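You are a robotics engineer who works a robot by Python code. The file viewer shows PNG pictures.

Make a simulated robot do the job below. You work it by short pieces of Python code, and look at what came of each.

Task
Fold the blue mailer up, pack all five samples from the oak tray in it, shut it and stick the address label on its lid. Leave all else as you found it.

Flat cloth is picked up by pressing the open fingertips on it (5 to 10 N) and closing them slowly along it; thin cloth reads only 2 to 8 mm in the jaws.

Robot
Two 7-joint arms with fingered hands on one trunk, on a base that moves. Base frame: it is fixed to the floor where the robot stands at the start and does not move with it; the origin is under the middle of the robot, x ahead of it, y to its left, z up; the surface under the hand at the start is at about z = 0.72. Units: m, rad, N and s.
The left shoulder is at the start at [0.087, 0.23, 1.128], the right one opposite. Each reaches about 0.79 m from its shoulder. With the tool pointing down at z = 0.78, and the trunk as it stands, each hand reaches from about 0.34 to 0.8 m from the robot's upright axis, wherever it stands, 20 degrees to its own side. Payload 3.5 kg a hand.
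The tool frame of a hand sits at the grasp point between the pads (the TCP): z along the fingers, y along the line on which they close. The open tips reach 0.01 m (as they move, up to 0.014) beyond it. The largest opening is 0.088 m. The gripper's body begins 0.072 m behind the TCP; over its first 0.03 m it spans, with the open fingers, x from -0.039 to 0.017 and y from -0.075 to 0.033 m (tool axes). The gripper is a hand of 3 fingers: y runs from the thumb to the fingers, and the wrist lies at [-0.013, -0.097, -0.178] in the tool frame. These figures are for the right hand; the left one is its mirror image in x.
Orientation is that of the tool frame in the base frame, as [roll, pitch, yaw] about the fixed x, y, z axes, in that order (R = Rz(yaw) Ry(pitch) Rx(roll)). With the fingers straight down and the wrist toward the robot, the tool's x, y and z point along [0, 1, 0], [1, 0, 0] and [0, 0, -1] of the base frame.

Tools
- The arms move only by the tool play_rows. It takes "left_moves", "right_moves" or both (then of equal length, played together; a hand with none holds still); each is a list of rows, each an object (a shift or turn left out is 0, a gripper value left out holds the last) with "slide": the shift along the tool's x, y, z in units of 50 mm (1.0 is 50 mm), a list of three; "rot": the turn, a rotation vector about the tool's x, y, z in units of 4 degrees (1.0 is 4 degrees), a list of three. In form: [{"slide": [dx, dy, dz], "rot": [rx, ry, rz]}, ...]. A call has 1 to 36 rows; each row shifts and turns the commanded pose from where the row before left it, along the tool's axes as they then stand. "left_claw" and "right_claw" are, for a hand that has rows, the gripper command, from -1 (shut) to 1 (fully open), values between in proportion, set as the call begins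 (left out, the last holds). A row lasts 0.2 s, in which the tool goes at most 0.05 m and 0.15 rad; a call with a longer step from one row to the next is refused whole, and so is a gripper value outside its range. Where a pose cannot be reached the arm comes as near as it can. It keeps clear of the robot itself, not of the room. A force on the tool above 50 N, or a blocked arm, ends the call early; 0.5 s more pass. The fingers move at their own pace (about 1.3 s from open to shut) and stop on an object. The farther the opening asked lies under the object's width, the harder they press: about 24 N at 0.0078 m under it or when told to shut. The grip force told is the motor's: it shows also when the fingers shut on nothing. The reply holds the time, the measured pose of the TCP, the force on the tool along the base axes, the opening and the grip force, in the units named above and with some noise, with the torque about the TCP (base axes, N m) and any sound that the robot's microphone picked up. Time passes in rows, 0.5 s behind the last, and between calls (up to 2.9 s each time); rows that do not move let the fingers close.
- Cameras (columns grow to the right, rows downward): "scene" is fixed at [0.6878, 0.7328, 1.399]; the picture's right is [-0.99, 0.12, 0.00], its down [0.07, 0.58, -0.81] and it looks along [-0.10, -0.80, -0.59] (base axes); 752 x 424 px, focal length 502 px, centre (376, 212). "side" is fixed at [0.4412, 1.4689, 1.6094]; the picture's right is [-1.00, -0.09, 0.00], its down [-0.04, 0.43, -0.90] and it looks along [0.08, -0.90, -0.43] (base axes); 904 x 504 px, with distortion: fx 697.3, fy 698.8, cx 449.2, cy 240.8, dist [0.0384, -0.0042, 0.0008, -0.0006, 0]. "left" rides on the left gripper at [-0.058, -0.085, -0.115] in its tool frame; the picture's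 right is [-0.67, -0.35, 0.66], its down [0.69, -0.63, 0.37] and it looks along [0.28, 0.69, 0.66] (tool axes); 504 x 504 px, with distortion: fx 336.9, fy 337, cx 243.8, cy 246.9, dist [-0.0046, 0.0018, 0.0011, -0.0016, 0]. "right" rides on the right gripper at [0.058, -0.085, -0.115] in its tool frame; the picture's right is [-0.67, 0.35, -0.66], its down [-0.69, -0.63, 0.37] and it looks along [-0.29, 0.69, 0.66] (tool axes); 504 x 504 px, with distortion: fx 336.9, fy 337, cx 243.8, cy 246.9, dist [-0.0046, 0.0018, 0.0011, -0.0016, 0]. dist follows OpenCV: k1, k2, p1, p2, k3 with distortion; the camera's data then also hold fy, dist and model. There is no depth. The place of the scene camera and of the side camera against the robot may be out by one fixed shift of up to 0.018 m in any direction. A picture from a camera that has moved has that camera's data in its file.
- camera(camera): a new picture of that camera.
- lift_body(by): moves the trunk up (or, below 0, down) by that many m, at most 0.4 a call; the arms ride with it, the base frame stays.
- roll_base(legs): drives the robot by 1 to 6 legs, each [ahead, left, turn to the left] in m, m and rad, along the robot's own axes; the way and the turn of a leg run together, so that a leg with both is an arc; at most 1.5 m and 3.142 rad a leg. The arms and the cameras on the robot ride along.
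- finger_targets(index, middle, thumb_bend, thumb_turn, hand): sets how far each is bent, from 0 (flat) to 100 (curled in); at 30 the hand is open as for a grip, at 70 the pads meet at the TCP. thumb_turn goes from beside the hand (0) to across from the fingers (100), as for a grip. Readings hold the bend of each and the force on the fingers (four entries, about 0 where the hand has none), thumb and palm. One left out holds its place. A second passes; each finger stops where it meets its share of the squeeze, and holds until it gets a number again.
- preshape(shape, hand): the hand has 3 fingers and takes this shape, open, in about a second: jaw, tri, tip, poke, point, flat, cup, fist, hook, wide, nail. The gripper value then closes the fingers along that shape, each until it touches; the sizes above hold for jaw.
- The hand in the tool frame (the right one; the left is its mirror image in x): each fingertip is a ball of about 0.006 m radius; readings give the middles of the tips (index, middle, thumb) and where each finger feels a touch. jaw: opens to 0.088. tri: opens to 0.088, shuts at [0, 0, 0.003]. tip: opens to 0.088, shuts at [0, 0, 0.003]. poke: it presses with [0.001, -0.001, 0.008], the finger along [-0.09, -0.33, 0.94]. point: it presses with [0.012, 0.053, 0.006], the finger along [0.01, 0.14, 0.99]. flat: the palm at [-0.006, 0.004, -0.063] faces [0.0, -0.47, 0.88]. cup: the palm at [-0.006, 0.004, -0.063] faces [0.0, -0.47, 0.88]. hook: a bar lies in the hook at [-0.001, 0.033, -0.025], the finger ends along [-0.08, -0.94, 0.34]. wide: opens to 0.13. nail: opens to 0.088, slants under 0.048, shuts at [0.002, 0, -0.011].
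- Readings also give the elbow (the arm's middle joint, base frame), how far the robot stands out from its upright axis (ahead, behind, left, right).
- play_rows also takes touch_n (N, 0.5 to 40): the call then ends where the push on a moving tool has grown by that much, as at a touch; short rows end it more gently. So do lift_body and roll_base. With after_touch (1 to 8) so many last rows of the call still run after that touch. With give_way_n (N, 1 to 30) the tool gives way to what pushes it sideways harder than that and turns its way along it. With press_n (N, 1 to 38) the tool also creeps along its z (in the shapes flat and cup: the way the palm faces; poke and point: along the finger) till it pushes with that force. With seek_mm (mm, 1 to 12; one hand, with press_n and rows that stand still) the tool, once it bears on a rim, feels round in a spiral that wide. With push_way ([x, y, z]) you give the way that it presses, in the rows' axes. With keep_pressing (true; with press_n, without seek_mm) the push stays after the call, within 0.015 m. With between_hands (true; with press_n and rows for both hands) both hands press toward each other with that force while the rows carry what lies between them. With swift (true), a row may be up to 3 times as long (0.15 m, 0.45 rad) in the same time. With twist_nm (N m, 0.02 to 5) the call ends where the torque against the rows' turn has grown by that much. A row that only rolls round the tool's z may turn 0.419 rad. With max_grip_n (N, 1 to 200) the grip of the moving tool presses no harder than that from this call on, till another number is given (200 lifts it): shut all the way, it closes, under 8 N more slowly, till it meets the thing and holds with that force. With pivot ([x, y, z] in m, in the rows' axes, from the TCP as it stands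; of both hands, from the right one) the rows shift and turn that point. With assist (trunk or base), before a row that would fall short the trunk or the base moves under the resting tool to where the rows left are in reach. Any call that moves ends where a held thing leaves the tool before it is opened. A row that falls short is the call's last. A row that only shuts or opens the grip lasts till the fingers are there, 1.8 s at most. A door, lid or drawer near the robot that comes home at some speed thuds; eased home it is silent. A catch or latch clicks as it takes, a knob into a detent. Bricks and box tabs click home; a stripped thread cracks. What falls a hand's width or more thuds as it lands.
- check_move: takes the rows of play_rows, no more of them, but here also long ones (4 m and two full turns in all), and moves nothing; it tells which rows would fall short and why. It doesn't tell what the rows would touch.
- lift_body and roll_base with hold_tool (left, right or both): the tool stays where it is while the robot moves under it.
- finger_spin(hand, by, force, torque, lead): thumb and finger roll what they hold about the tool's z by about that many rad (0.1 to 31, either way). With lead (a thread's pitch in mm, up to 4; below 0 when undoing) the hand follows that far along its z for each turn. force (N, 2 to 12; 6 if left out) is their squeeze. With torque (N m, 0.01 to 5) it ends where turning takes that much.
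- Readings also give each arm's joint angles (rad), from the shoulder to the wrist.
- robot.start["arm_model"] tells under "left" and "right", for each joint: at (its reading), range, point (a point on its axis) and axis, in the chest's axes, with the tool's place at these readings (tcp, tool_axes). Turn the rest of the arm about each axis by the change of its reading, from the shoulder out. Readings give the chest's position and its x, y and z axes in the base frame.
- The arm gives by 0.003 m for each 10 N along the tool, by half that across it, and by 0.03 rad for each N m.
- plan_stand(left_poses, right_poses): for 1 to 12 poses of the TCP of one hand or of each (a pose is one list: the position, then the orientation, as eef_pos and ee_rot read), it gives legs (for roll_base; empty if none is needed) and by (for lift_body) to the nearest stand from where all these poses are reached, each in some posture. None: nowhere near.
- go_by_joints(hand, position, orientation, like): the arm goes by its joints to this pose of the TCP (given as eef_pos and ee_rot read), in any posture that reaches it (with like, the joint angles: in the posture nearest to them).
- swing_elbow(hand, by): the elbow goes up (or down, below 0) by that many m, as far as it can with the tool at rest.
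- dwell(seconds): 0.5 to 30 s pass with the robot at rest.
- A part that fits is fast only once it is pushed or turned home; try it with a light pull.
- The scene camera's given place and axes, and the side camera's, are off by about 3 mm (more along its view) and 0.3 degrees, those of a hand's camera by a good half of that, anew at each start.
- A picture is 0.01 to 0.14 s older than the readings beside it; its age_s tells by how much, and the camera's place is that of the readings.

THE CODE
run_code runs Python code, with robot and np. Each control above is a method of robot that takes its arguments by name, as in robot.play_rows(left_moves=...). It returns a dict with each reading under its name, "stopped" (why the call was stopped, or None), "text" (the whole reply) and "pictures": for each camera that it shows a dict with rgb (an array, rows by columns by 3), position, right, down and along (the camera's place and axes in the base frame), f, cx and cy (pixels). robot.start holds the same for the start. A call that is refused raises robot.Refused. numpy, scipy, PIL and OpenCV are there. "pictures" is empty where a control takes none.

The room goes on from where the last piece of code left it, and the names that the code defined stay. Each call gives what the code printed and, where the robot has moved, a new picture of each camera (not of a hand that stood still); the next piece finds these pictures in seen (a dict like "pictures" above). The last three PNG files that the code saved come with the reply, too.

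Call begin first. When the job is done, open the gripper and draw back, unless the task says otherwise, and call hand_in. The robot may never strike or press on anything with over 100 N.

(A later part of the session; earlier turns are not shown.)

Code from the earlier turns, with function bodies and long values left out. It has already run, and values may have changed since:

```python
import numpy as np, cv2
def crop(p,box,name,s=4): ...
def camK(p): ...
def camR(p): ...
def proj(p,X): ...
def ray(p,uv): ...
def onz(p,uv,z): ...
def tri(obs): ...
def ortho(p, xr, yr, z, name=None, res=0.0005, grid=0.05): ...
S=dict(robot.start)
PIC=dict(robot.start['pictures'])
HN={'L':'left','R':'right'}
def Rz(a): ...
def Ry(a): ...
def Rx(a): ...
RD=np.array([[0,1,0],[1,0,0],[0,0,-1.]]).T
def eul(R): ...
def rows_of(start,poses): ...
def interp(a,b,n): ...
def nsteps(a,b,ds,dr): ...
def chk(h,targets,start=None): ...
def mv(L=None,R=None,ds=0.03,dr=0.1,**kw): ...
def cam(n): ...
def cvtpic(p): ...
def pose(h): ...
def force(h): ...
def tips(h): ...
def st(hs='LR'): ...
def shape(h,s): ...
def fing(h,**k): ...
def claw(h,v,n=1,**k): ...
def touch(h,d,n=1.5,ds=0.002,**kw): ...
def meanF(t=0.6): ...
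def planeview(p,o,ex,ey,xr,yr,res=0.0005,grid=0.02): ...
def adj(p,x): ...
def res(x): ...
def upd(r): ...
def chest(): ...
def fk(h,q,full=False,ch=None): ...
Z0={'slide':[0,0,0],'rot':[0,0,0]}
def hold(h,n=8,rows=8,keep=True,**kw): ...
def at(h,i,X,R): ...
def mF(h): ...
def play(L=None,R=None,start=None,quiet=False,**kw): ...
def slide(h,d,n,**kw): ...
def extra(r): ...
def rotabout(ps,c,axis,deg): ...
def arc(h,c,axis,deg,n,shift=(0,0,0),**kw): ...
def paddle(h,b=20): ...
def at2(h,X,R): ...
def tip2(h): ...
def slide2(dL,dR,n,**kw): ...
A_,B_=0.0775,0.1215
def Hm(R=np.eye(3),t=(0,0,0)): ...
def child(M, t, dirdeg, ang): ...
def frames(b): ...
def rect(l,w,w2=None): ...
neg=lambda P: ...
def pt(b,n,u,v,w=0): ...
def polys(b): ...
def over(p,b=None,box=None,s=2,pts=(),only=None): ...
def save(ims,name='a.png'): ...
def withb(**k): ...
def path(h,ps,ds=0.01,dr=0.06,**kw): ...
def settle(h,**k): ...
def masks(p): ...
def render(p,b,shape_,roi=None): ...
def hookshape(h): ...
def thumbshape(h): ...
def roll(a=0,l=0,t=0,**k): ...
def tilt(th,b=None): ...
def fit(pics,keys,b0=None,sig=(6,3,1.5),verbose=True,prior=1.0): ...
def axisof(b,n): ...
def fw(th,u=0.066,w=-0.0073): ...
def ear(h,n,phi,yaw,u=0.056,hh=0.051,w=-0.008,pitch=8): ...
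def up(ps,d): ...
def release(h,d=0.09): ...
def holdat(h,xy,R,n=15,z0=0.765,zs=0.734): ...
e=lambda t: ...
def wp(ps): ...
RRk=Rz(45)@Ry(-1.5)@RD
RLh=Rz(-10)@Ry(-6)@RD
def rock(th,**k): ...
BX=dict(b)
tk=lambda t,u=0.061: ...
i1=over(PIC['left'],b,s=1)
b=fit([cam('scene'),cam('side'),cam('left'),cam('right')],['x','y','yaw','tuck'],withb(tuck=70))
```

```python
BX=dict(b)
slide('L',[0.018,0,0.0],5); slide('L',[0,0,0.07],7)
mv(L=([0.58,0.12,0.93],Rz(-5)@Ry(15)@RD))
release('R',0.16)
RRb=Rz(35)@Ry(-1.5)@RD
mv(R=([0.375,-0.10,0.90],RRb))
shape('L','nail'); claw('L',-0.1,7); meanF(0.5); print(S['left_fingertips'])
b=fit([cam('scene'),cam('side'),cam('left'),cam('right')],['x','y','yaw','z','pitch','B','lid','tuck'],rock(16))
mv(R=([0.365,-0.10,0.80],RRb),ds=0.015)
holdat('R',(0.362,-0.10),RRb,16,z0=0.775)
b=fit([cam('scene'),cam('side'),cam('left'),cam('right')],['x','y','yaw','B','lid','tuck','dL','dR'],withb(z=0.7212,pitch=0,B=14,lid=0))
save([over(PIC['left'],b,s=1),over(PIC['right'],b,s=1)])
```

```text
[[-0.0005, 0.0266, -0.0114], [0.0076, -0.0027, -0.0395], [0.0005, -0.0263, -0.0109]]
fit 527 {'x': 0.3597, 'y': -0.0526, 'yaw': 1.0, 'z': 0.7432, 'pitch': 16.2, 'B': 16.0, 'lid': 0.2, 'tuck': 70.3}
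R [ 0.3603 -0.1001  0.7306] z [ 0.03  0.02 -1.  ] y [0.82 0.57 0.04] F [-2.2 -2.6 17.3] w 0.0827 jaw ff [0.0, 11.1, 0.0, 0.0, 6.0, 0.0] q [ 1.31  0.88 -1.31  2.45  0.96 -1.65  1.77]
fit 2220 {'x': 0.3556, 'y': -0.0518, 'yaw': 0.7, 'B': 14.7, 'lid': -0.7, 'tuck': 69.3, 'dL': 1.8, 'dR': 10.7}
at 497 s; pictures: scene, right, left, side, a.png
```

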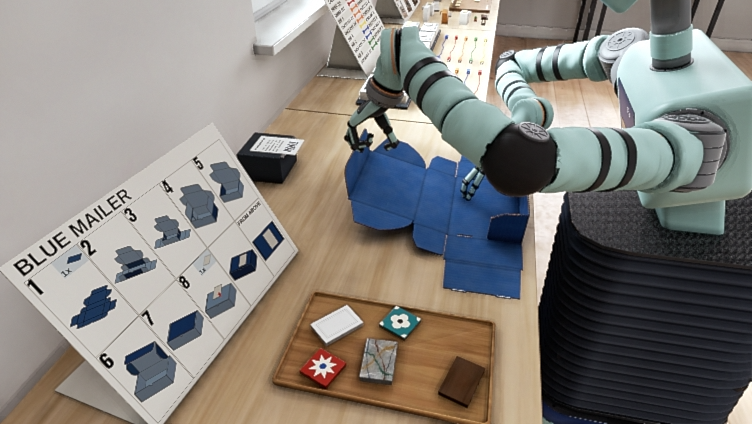

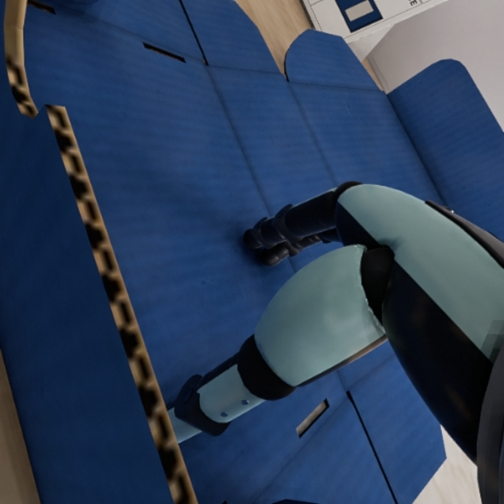

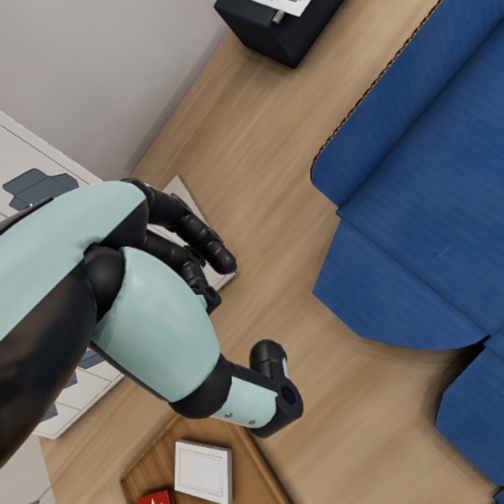

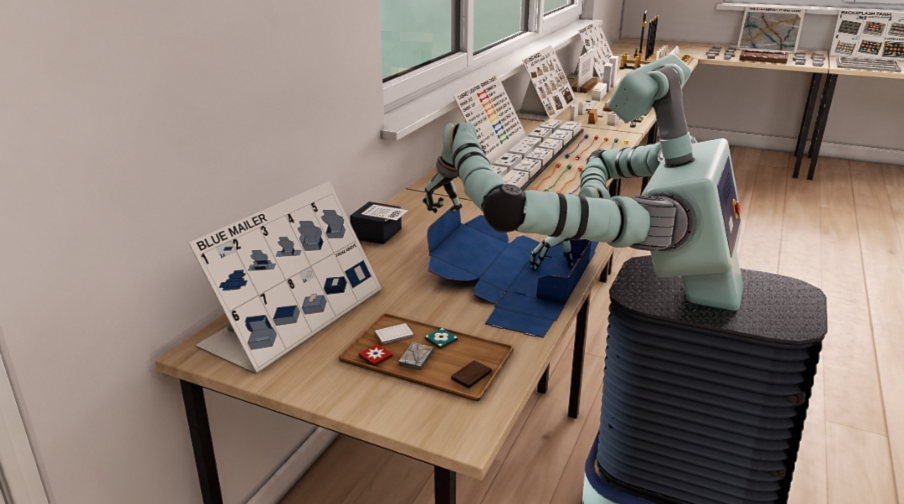

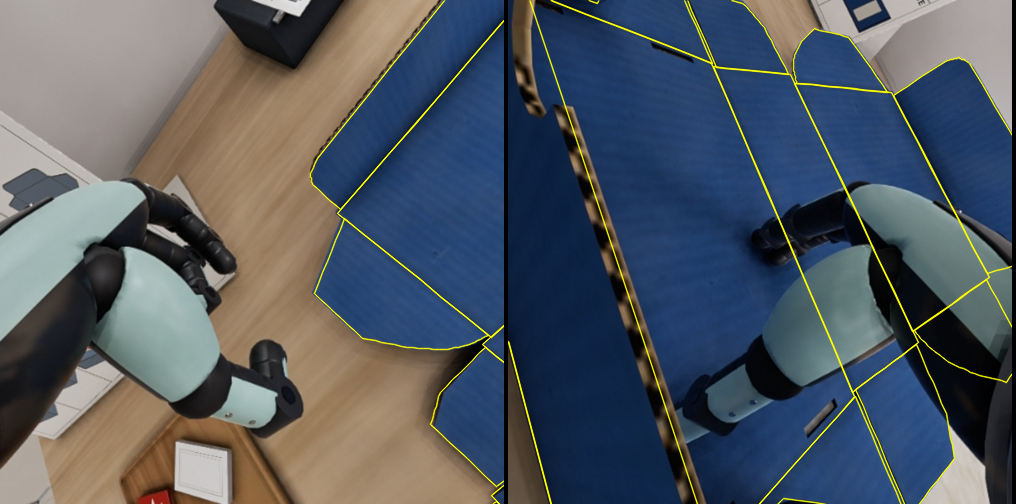

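```python
BX=dict(b)
RLn=Rz(0)@Ry(20)@RD
def bk(B,lid=7,d=5,s=0.117,w=-0.0078,e=0.04,R=None):
    return at('L',0,pt(withb(B=B,lid=lid,dL=d),'dL',e,-s,w),RLn if R is None else R)
p0=bk(14.7,-0.7,1.8,s=0.145,w=-0.011); p1=bk(14.7,-0.7,1.8,s=0.118,w=-0.011)
ps=[up(p0,0.07),p0,p1]+[bk(t) for t in range(20,125,15)]
print(chk('L',ps).split('\n')[0])
path('L',[up(p0,0.07)],ds=0.03,dr=0.1); path('L',[p0],ds=0.01,touch_n=3); path('L',[p1],ds=0.005,touch_n=3)
path('L',[bk(16,2,3),bk(20,4,4)]+[bk(t) for t in range(25,51,5)],touch_n=5)
meanF(0.6); print(mF('L'),S['left_finger forces'],tips('L')[0])
b=fit([cam('scene'),cam('side'),cam('left'),cam('right')],['x','y','yaw','B','lid','dL'],withb(B=50,lid=7,dL=5))
save([over(PIC['left'],b,s=1),over(PIC['scene'],b,(300,60,570,310),2)])
```

```text
left hand would fall short: row 10 (row 10: joint 4 at its end (1 is at the shoulder); short by 0.007 m and 0.0 rad; another posture of the arm reaches the last pose; with assist the robot looks for a place from which the rows are in reach)
  >> stopped in row 6 (left hand): touch
  >> stopped in row 6 (left hand): touch
[5.5539 1.3088 2.09  ] [7.0, 8.4, 0.0, 0.0, 0.0, 0.1] [0.6125 0.1011 0.7949]
fit 23473 {'x': 0.36, 'y': -0.0386, 'yaw': -0.4, 'B': 49.5, 'lid': 11.3, 'dL': -53.1}
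at 507 s; pictures: scene, right, left, side, a.png
```

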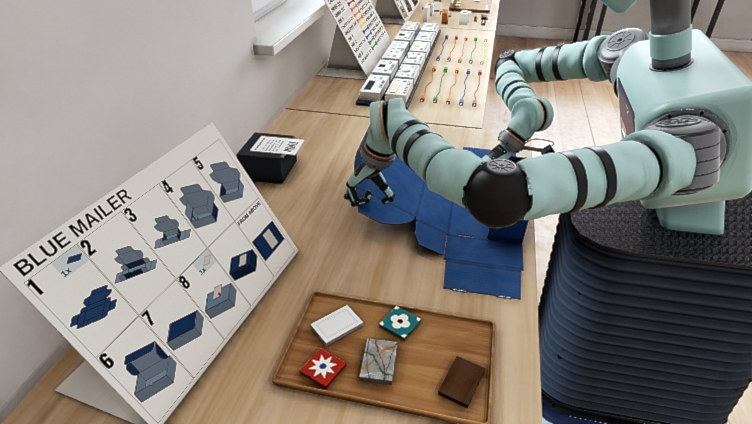

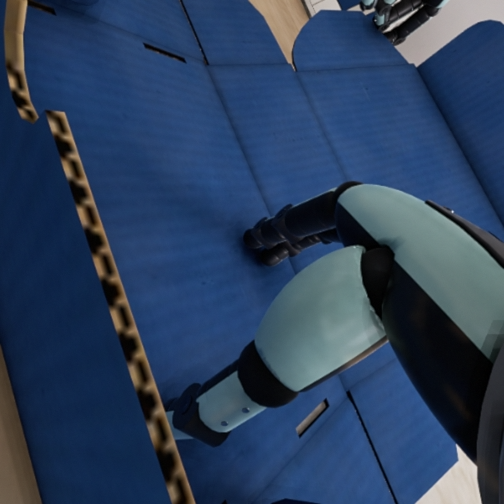

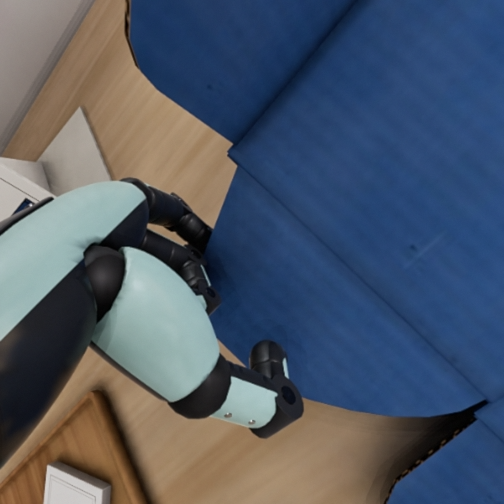

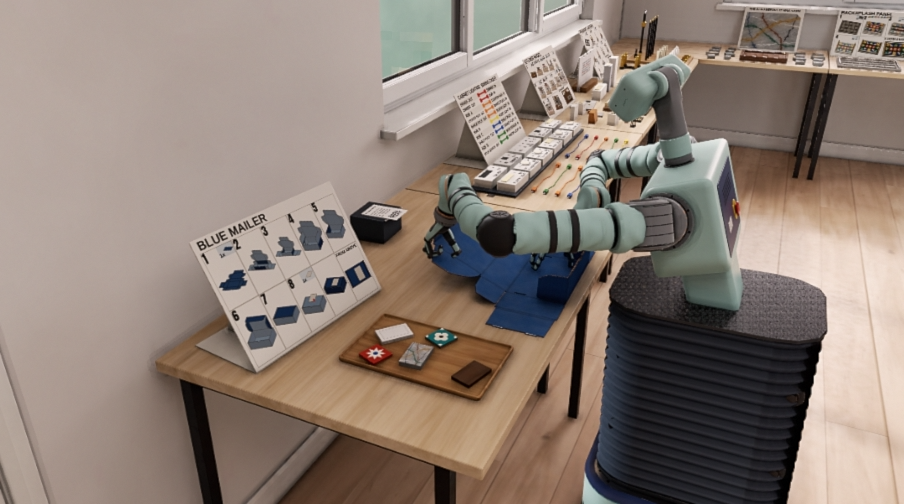

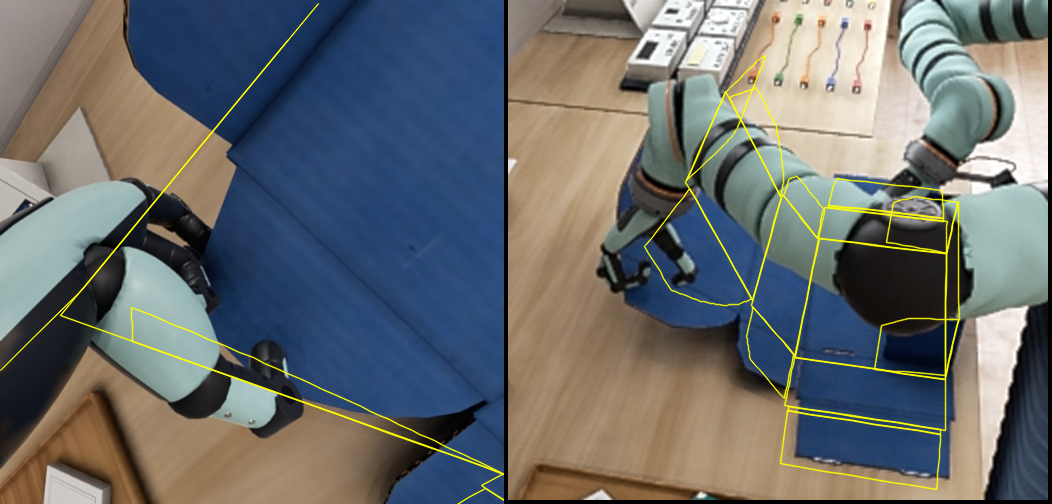

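```python
path('L',[bk(16,2,3,s=0.124),bk(14.7,-0.7,1.8,s=0.128,w=-0.011),p0],ds=0.004)
path('L',[up(p0,0.07)])
settle('L',middle=8)
b=fit([cam('scene'),cam('side'),cam('left'),cam('right')],['x','y','yaw','B','lid','dL'])
BX=dict(b)
p0=bk(b['B'],b['lid'],b['dL'],s=0.145,w=-0.010); p1=bk(b['B'],b['lid'],b['dL'],s=0.120,w=-0.010)
print(p0[0]+p0[1]@np.array(S['left_fingertips'][1]))
path('L',[p0],ds=0.01,touch_n=3); path('L',[p1],ds=0.005,touch_n=3)
r=path('L',[bk(b['B']+2,2,3,s=0.119),bk(b['B']+6,4,4,s=0.118)]+[bk(t) for t in range(25,51,5)],touch_n=5)
meanF(0.6); print(mF('L'),S['left_finger forces'],tips('L')[0])
b=fit([cam('scene'),cam('side'),cam('left'),cam('right')],['x','y','yaw','B','lid','dL'],withb(B=50,lid=7,dL=5)) if not r['stopped'] else BX
save([over(cam('left'),b,s=1),over(cam('scene'),b,(300,60,570,310),2)])
```

```text
L [[-0.0021, 0.0261, -0.0109], [0.0091, 0.08, -0.0074], [-0.0001, -0.0268, -0.0116]] [60.0, 9.0, 39.0, 100.0]
fit 2508 {'x': 0.3555, 'y': -0.0526, 'yaw': 1.1, 'B': 14.3, 'lid': -0.4, 'dL': 0.7}
[0.6972 0.1144 0.7441]
[ 0.5994 -0.0722 -1.46  ] [1.4, 0.1, 0.1, 0.1, 0.0, 0.1] [0.5462 0.1032 0.8759]
fit 2614 {'x': 0.356, 'y': -0.0502, 'yaw': 0.8, 'B': 50.0, 'lid': 6.3, 'dL': 5.8}
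at 534 s; pictures: scene, left, side, a.png
```

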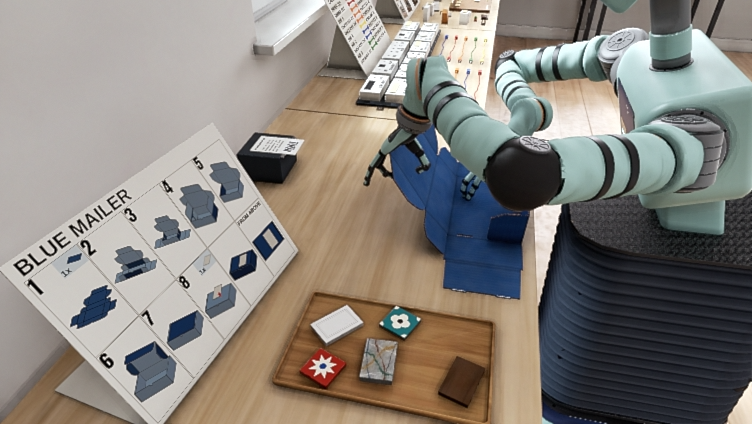

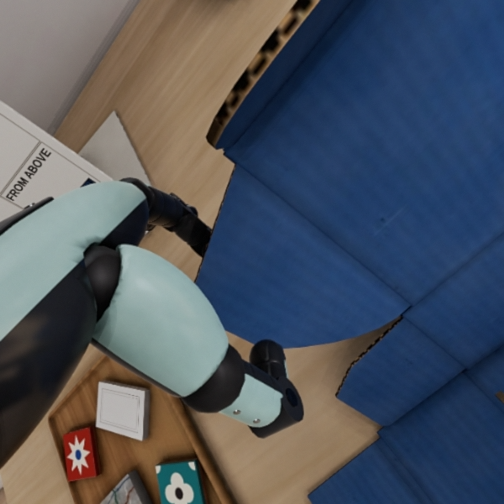

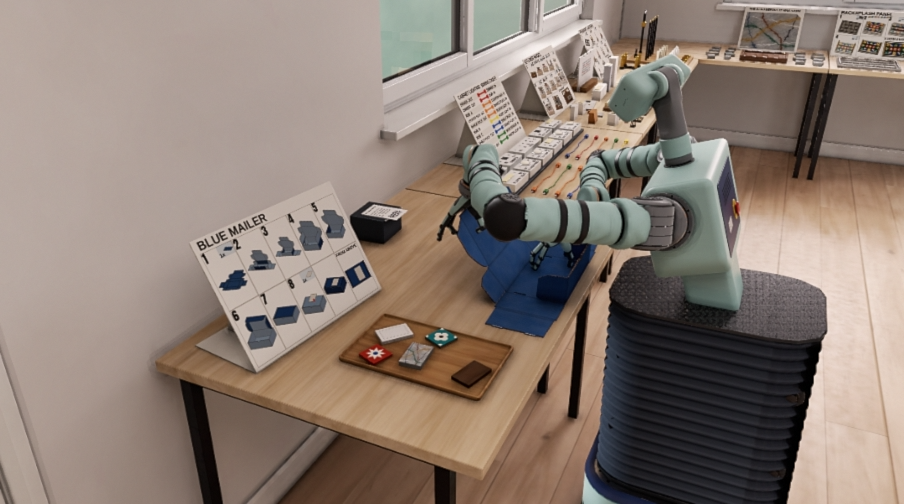

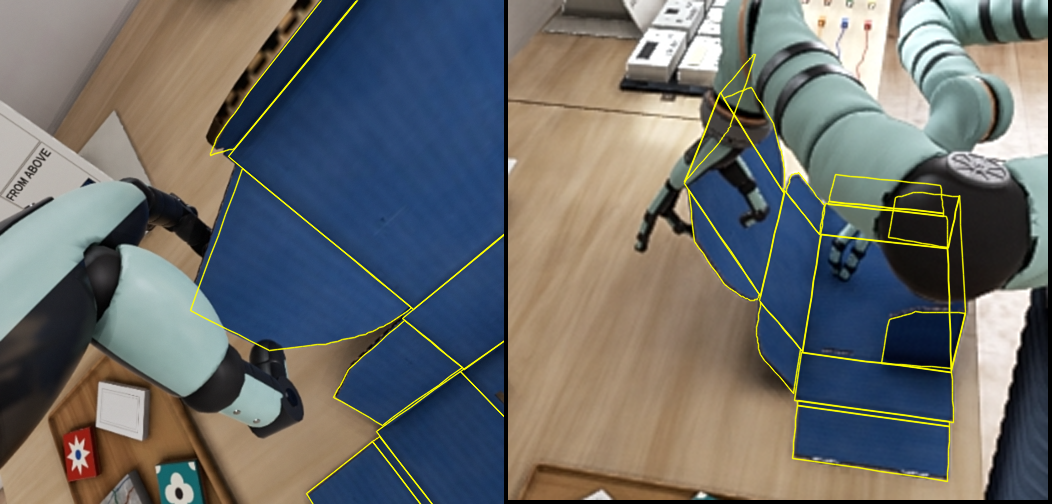

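```python
r=path('L',[bk(t) for t in range(55,91,5)],touch_n=4)
meanF(0.6); print(mF('L'),S['left_finger forces'],tips('L')[0])
i1=over(cam('side'),withb(B=90,lid=7,dL=5),(440,130,640,350),2.2)
r=path('L',[bk(t,0,1) for t in range(88,49,-6)])
meanF(0.6); print(mF('L'),S['left_finger forces'],tips('L')[0])
b=fit([cam('scene'),cam('side'),cam('left'),cam('right')],['x','y','yaw','B','lid','dL'],withb(B=56,lid=0,dL=1))
save([i1,over(cam('left'),b,s=1),over(cam('scene'),b,(300,60,570,310),2)])
```

```text
[ 1.0246 -0.1324 -0.27  ] [1.1, 0.0, 0.0, 0.0, 0.0, 0.1] [0.4217 0.0953 0.916 ]
[0.3482 0.2734 0.04  ] [0.0, 0.0, 0.0, 0.0, 0.0, 0.0] [0.5534 0.1018 0.8692]
fit 2833 {'x': 0.3566, 'y': -0.0509, 'yaw': 0.8, 'B': 57.4, 'lid': -3.6, 'dL': -0.2}
at 550 s; pictures: scene, left, side, a.png
```

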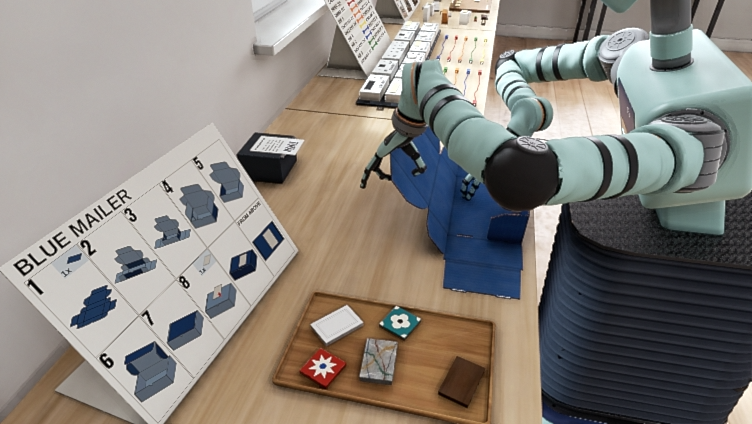

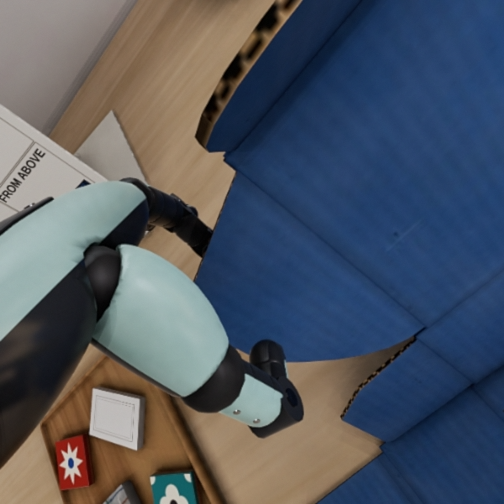

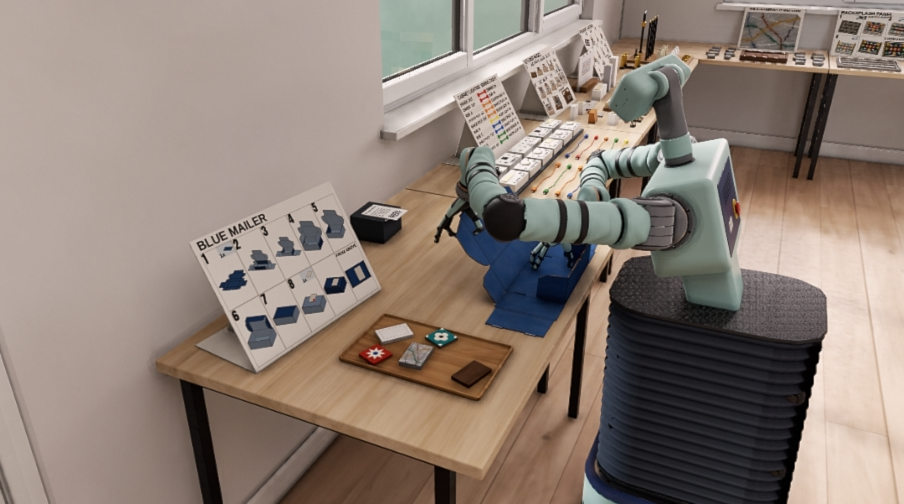

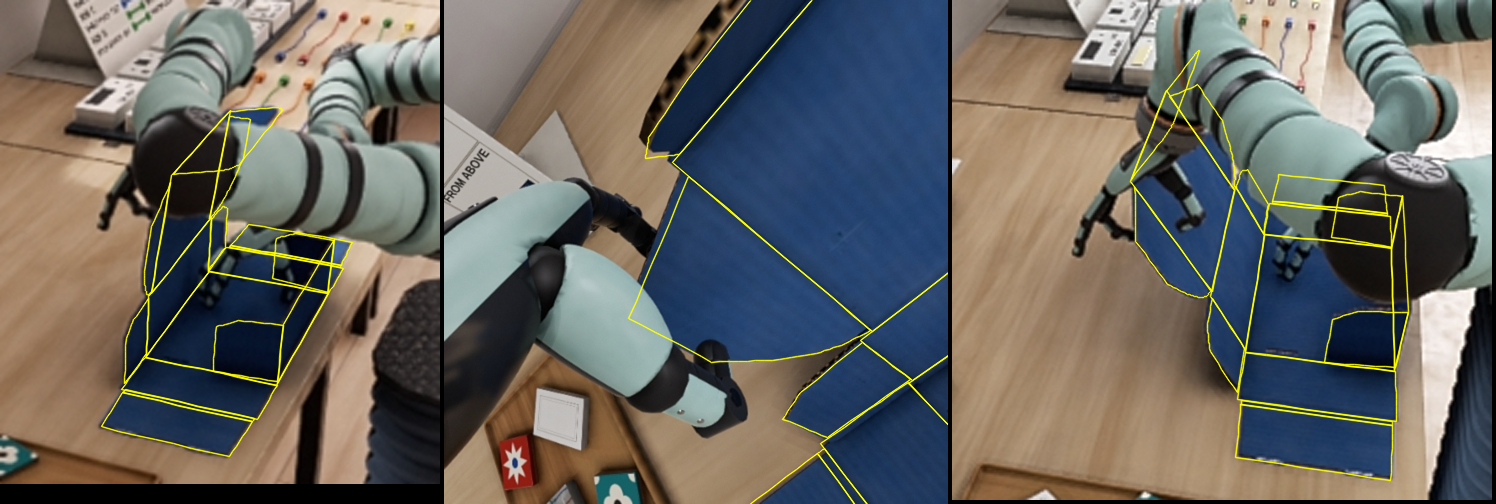

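```python
BX=dict(b); BX.update(B=55,lid=-1)
release('R',0.13)
mv(R=([0.34,-0.30,0.90],Rz(25)@RD))
r=upd(robot.lift_body(by=0.07,hold_tool='both')); extra(r)
roll(-0.08,0.01,hold_tool='both'); st()
RRs=Rz(25)@Ry(-1.5)@RD
mv(R=([0.357,-0.293,0.80],RRs))
holdat('R',(0.357,-0.293),RRs,24,z0=0.75)
b=fit([cam('scene'),cam('side'),cam('left'),cam('right')],['x','y','yaw','B','lid'])
BX=dict(b)
print(chk('L',[bk(t) for t in range(60,126,13)]).split('\n')[0])
save([over(PIC['right'],b,s=1),over(PIC['scene'],b,(300,60,570,310),2)])
```

```text
>> right hand out of reach, approached as far as the arm can: row 1 (row 1: joint 4 at its end (1 is at the shoulder); short by 0.026 m and 0.017 rad)
robot [-0.1167 -0.0499] -0.2
L [0.5249 0.1018 0.867 ] z [-0.35 -0.   -0.94] y [ 0.94 -0.   -0.35] F [ 0.4 -0.7  0. ] w 0.0375 fingers ff [0.0, 0.0, 0.1, 0.0, 0.0, 0.0] q [ 1.57  0.78 -1.24  1.19  1.78 -1.56  1.24]
R [ 0.3622 -0.1027  0.8552] z [ 0.02  0.02 -1.  ] y [0.83 0.56 0.03] F [ 0.1 -0.3  0.1] w 0.0818 jaw ff [0.0, 0.0, 0.0, 0.0, 0.0, 0.0] q [ 0.75  0.33 -0.42  2.1   1.19 -2.09  1.  ]
R [ 0.3573 -0.2932  0.7307] z [ 0.03  0.01 -1.  ] y [0.91 0.42 0.04] F [-3.9 -3.  25.1] w 0.0805 jaw ff [0.0, 13.1, 0.0, 0.1, 11.4, 0.0] q [ 0.26  0.51 -0.08  2.02  1.03 -1.51  0.38]
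fit 1061 {'x': 0.3568, 'y': -0.0507, 'yaw': 1.1, 'B': 55.9, 'lid': -1.9}
every row is in reach
at 569 s; pictures: scene, right, side, a.png
```

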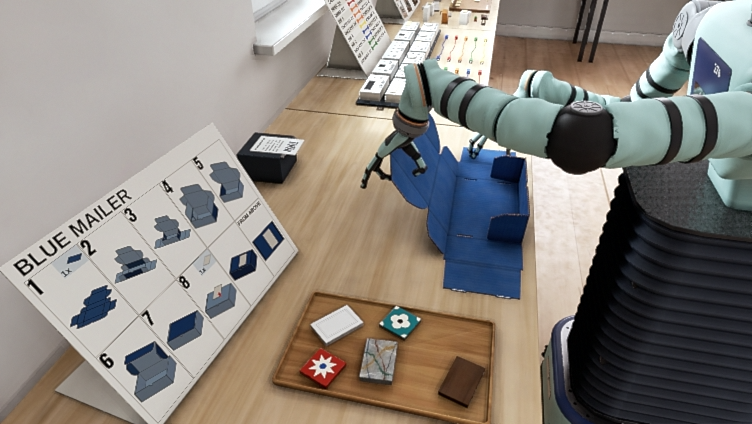

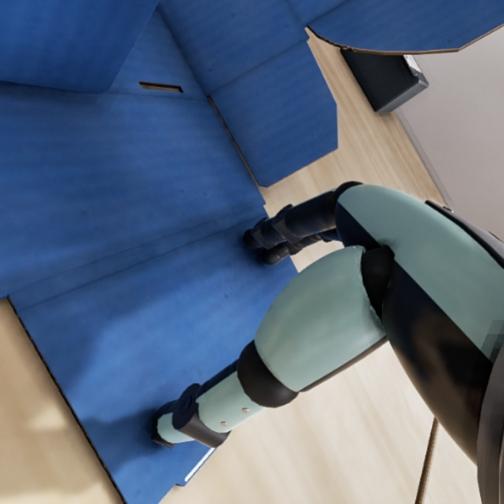

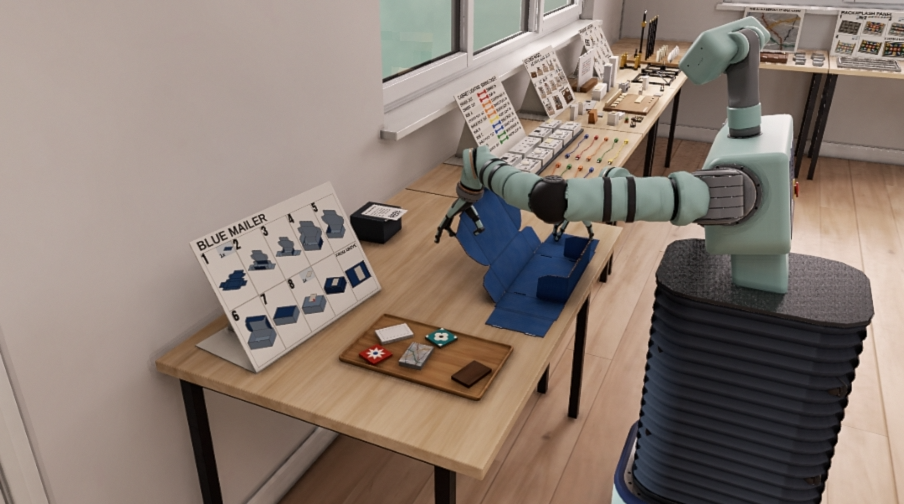

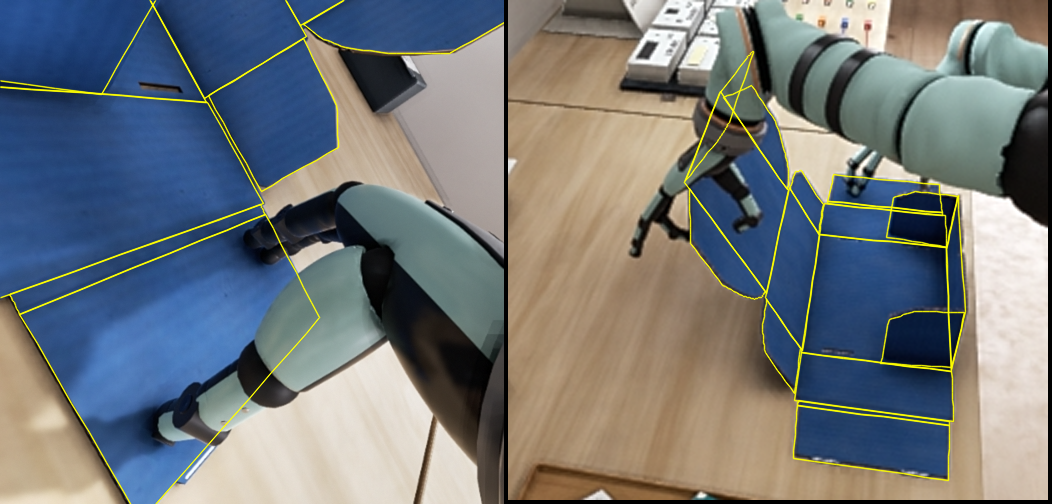

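```python
class Halt(Exception): pass
def play(L=None,R=None,start=None,quiet=False,ok=False,**kw):
    rows={}
    for h,ps in (('L',L),('R',R)):
        if ps is not None:
            s=(start or {}).get(h) or pose(h)
            rows[HN[h]+'_moves']=rows_of(s,ps)
    n=max(len(v) for v in rows.values())
    for k in rows:
        rows[k]+= [Z0]*(n-len(rows[k]))
    for i in range(0,n,36):
        r=upd(robot.play_rows(**{k:v[i:i+36] for k,v in rows.items()},**kw))
        if not quiet: extra(r)
        if r['stopped'] or 'out of reach' in r['text']:
            if not ok: st(''.join(h for h,ps in (('L',L),('R',R)) if ps is not None)); raise Halt('halted')
            break
    return r
def touch(h,d,n=1.5,ds=0.002,**kw):
    p,R=pose(h); d=np.array(d,float)
    k=int(np.ceil(np.linalg.norm(d)/ds))
    return play(**{h:interp((p,R),(p+d,R),k)},touch_n=n,ok=True,**kw)
def holdat(h,xy,R,n=15,z0=0.765,zs=0.734):
    mv(**{h:([xy[0],xy[1],z0],R)},ds=0.015)
    mv(**{h:([xy[0],xy[1],zs],R)},ds=0.004,touch_n=8)
    hold(h,n); st(h)
r=path('L',[bk(55,2,2),bk(60,4,4)]+[bk(t,6,5) for t in range(66,121,6)]+[bk(122,6,5)],touch_n=4)
meanF(1.0); print(mF('L'),S['left_finger forces'],tips('L')[0])
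b=fit([cam('scene'),cam('side'),cam('right')],['x','y','yaw','B','lid','dL'],withb(B=122,lid=6,dL=5))
i1=over(PIC['side'],b,(440,130,640,350),2.2)
r=path('L',[bk(t,0,1) for t in range(120,77,-6)])
meanF(0.6); print(mF('L'),S['left_finger forces'],tips('L')[0])
b=fit([cam('scene'),cam('side'),cam('left'),cam('right')],['x','y','yaw','B','lid','dL','dR'],withb(B=87,lid=0,dL=1))
save([i1,over(PIC['right'],b,s=1),over(cam('scene'),b,(300,60,570,310),2)])
```

```text
[0.6446 0.6026 0.72  ] [0.8, 0.0, 0.1, 0.0, 0.0, 0.0] [0.3223 0.0999 0.8799]
fit 486 {'x': 0.3571, 'y': -0.0515, 'yaw': 1.3, 'B': 123.3, 'lid': 3.7, 'dL': 5.0}
[-0.1866  0.2837  0.08  ] [0.0, 0.0, 0.1, 0.1, 0.1, 0.0] [0.4793 0.1005 0.9094]
fit 811 {'x': 0.3558, 'y': -0.0508, 'yaw': 0.9, 'B': 89.9, 'lid': -3.3, 'dL': 1.9, 'dR': 8.4}
at 592 s; pictures: scene, left, side, a.png
```

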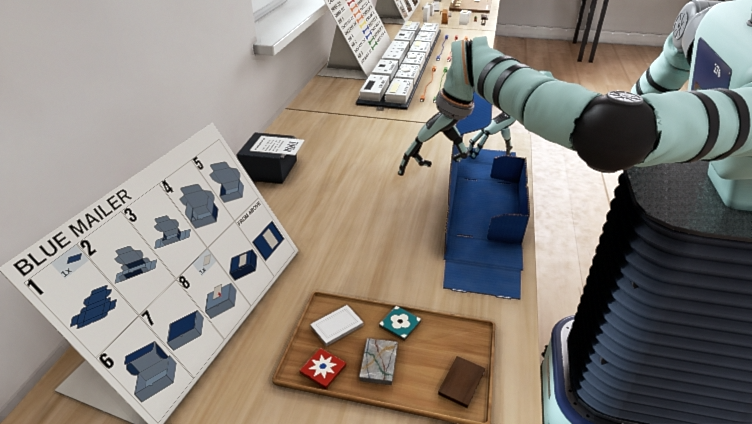

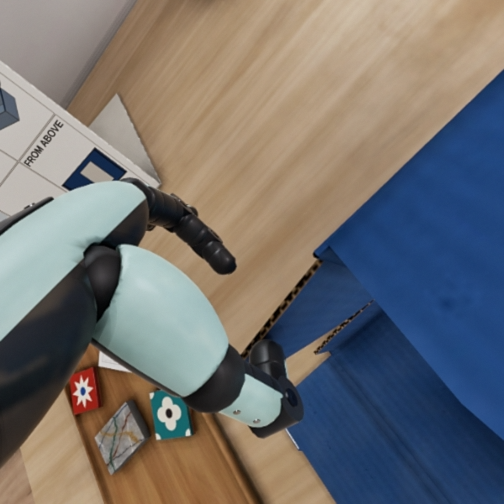

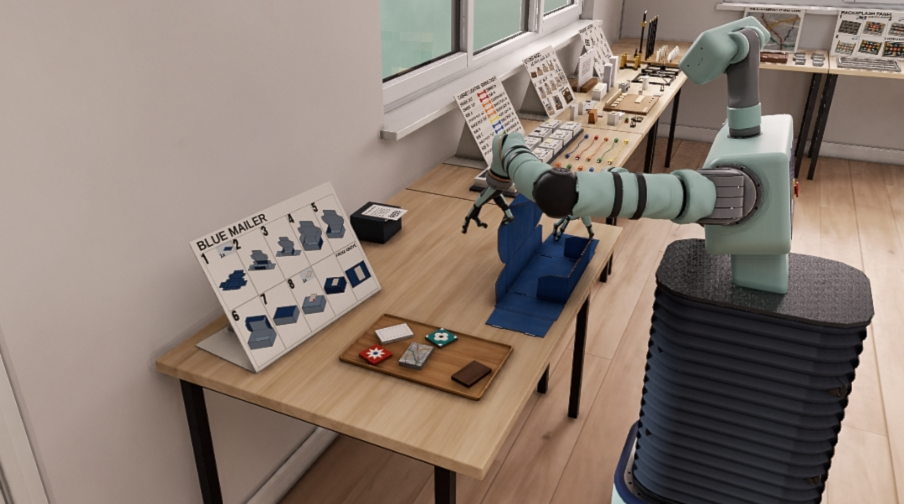

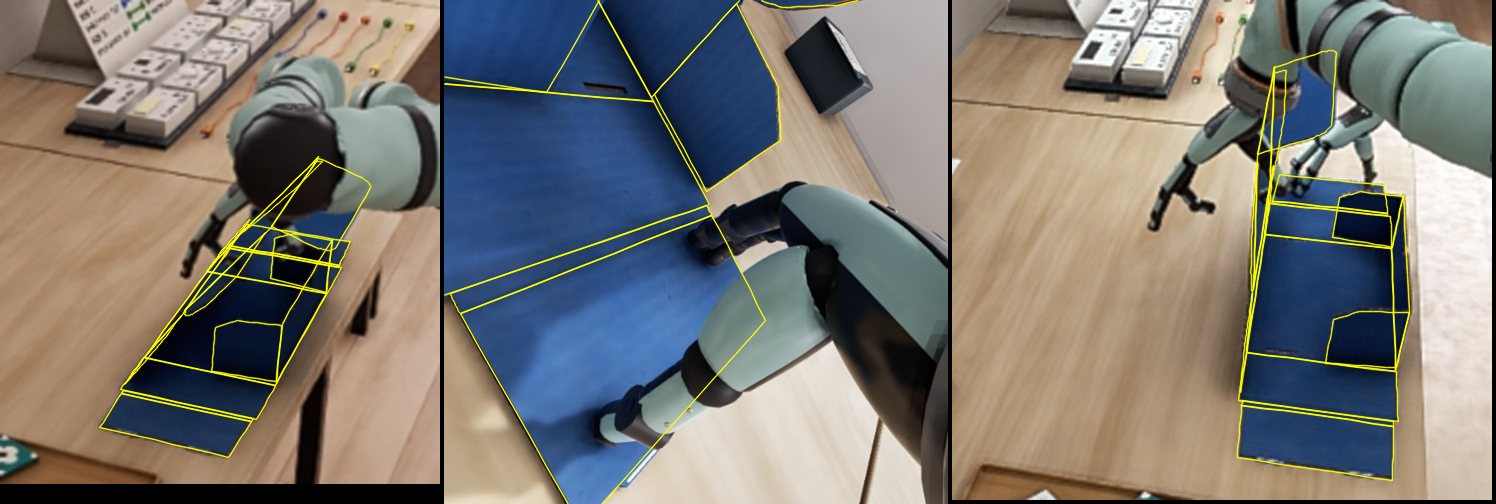

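```python
BX=dict(b); BX.update(B=89,lid=-2)
slide('L',[-0.004,0,0.04],8)
mv(L=([0.44,0.20,0.97],Rz(-40)@RD))
shape('L','point'); meanF(0.8); print(S['left_fingertips'])
e=lambda t:ear('L','eBL',t,np.interp(t,[0,120],[-85,-75]),u=0.059,hh=0.04,pitch=-15)
a0=e(-16); a1=(a0[0]+[0,0.035,0],a0[1])
ps=[up(a1,0.12),a1,a0]+[e(t) for t in range(0,129,16)]
print(chk('L',ps).split('\n')[0])
path('L',ps[:1],ds=0.03,dr=0.1); path('L',ps[1:2],ds=0.015); path('L',ps[2:3],ds=0.006,touch_n=3)
print(S['left_elbow'])
b=fit([cam('scene'),cam('side'),cam('left'),cam('right')],['x','y','yaw','B','lid'])
save([over(PIC['left'],b,s=1),over(cam('scene'),b,(300,60,570,310),2)])
```

```text
[[-0.0117, 0.0532, 0.0001], [0.0077, -0.0057, -0.0481], [-0.0152, 0.0262, -0.0219]]
every row is in reach
[0.2921, 0.2743, 0.9553]
fit 688 {'x': 0.3563, 'y': -0.0505, 'yaw': 1.0, 'B': 89.3, 'lid': -1.7}
at 609 s; pictures: scene, left, side, a.png
```

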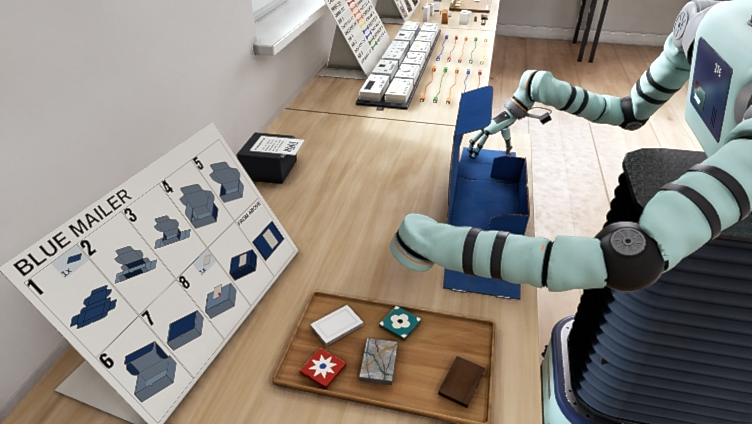

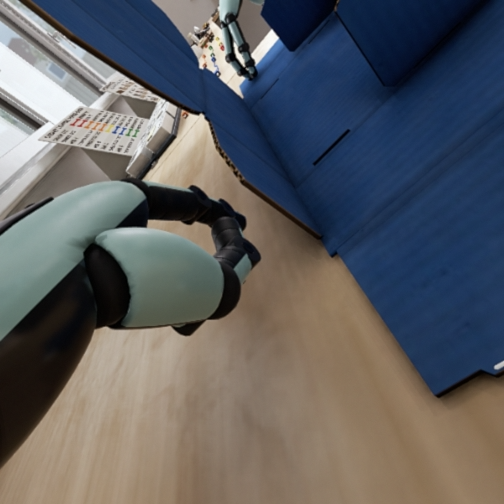

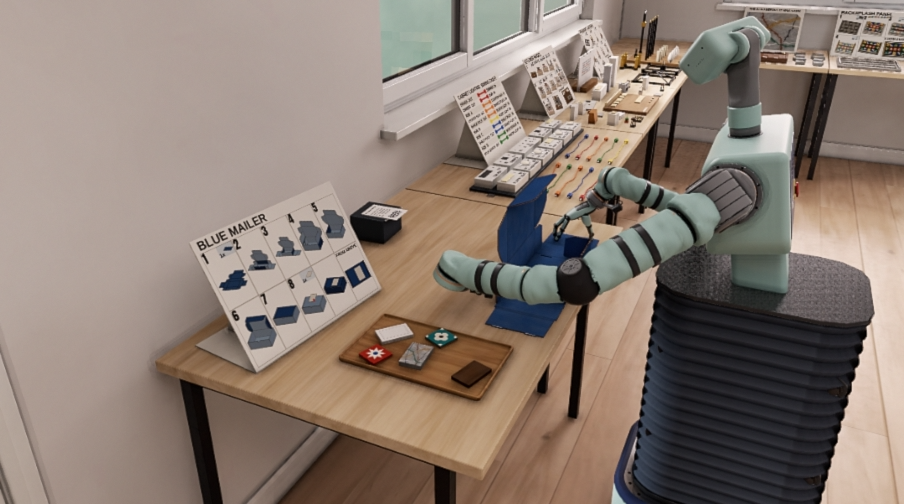

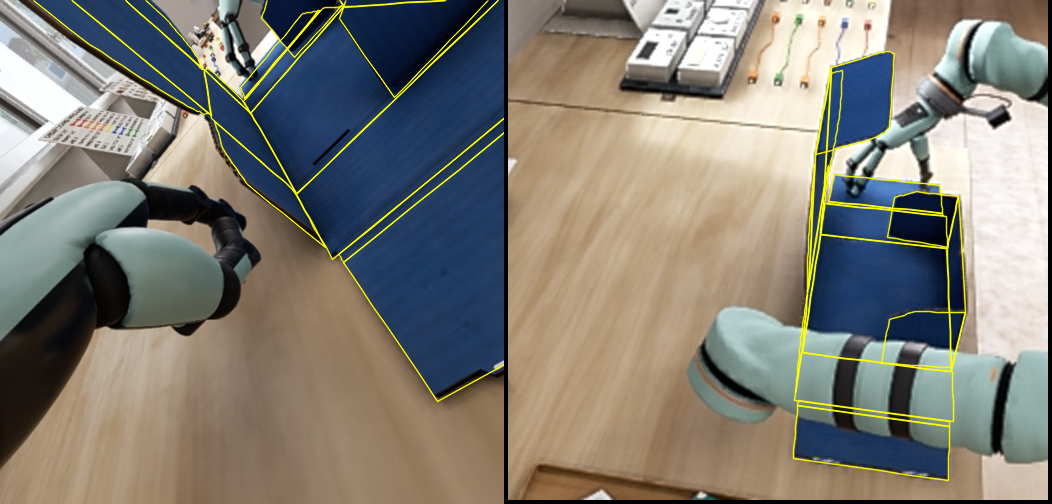

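```python
BX=dict(b)
path('L',[e(t) for t in range(-8,129,8)],touch_n=5)
meanF(1.0); print(tips('L')[0],mF('L'),S['left_finger forces'])
i1=over(cam('left'),withb(eBL=126),s=1)
path('L',[e(t) for t in range(120,63,-8)])
a=e(64); path('L',[(a[0]+[0,0.05,0.03],a[1])]); meanF(0.5)
b=fit([cam('scene'),cam('side'),cam('left'),cam('right')],['x','y','yaw','B','lid','eBL'],withb(eBL=88))
save([i1,over(PIC['left'],b,s=1)])
```

```text
[0.3825 0.0393 0.7647] [-0.3156  0.9704  0.2   ] [0.9, 0.0, 0.0, 0.0, 0.0, 0.0]
fit 892 {'x': 0.3566, 'y': -0.0511, 'yaw': 0.9, 'B': 91.4, 'lid': -3.0, 'eBL': 88.0}
at 623 s; pictures: scene, left, side, a.png
```

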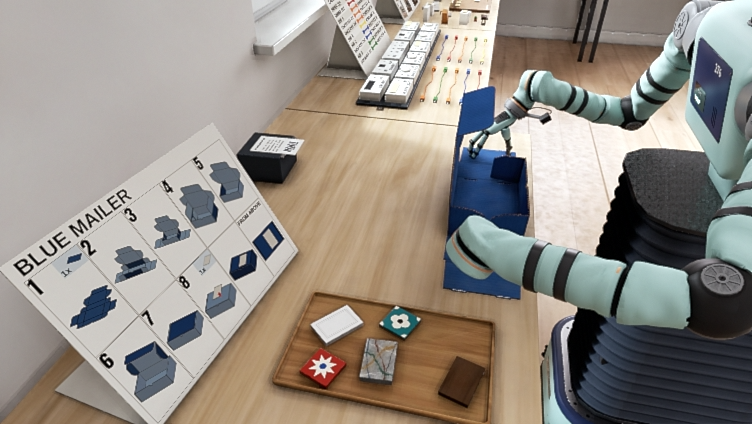

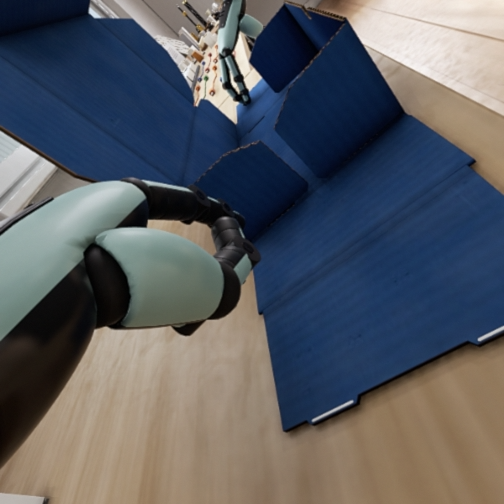

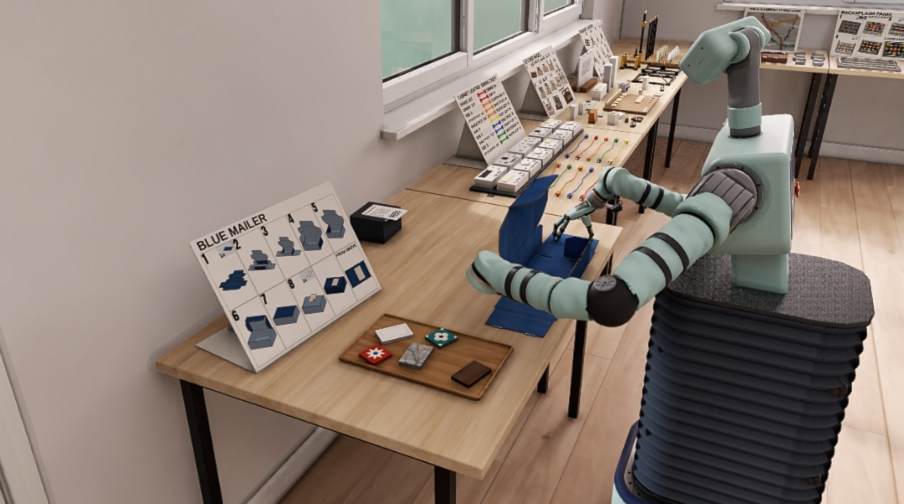

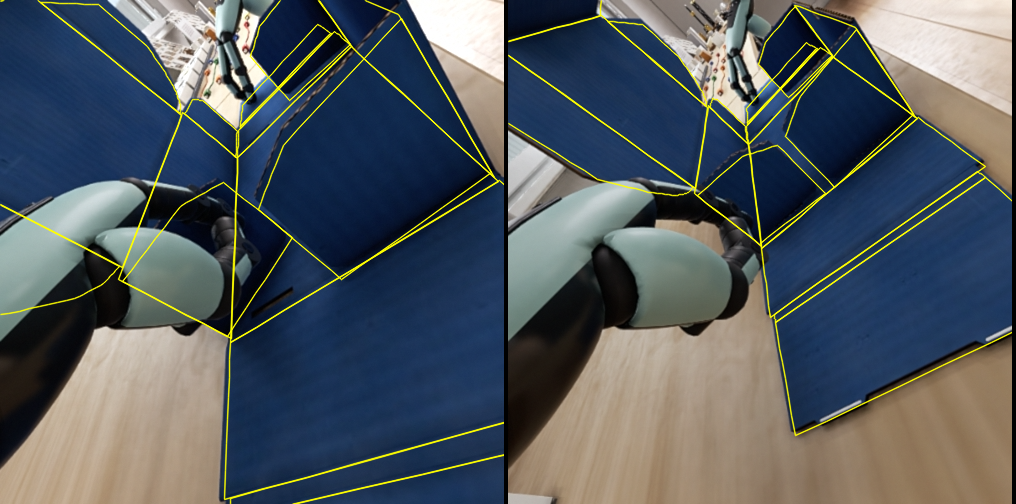

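```python
BX=dict(b); BX.update(eBL=94,B=90,lid=-2)
RLs=Rz(-25)@Ry(-1.5)@RD
mv(L=([0.36,0.21,0.86],Rz(-50)@RD)); shape('L','jaw')
mv(L=([0.353,0.188,0.80],RLs))
holdat('L',(0.353,0.188),RLs,20,z0=0.75)
release('R',0.10)
mv(R=([0.42,-0.36,0.88],Rz(60)@Ry(-10)@RD))
shape('R','point'); meanF(0.8)
e=lambda t:ear('R','eBR',t,np.interp(t,[0,120],[85,75]),u=0.059,hh=0.04,pitch=-15)
a0=e(-16); a1=(a0[0]+[0,-0.035,0],a0[1])
ps=[up(a1,0.08),a1,a0]+[e(t) for t in range(0,129,16)]
print(chk('R',ps).split('\n')[0])
path('R',ps[:1],ds=0.03,dr=0.1); path('R',ps[1:2],ds=0.015); path('R',ps[2:3],ds=0.006,touch_n=3)
print(S['right_elbow'])
b=fit([cam('scene'),cam('side'),cam('left'),cam('right')],['x','y','yaw','B','lid'])
save([over(PIC['left'],b,s=1),over(PIC['right'],b,s=1)])
```

```text
L [0.3533 0.1874 0.7313] z [ 0.04 -0.01 -1.  ] y [ 0.91 -0.42  0.04] F [-3.   2.7 22.1] w 0.083 jaw ff [0.0, 12.9, 0.0, 0.0, 8.7, 0.0] q [ 0.61  1.21 -0.84  2.05  0.86 -0.91  0.96]
every row is in reach
[0.0356, -0.4307, 0.8975]
fit 1306 {'x': 0.3571, 'y': -0.05, 'yaw': 1.0, 'B': 91.7, 'lid': -3.1}
at 649 s; pictures: scene, right, left, side, a.png
```

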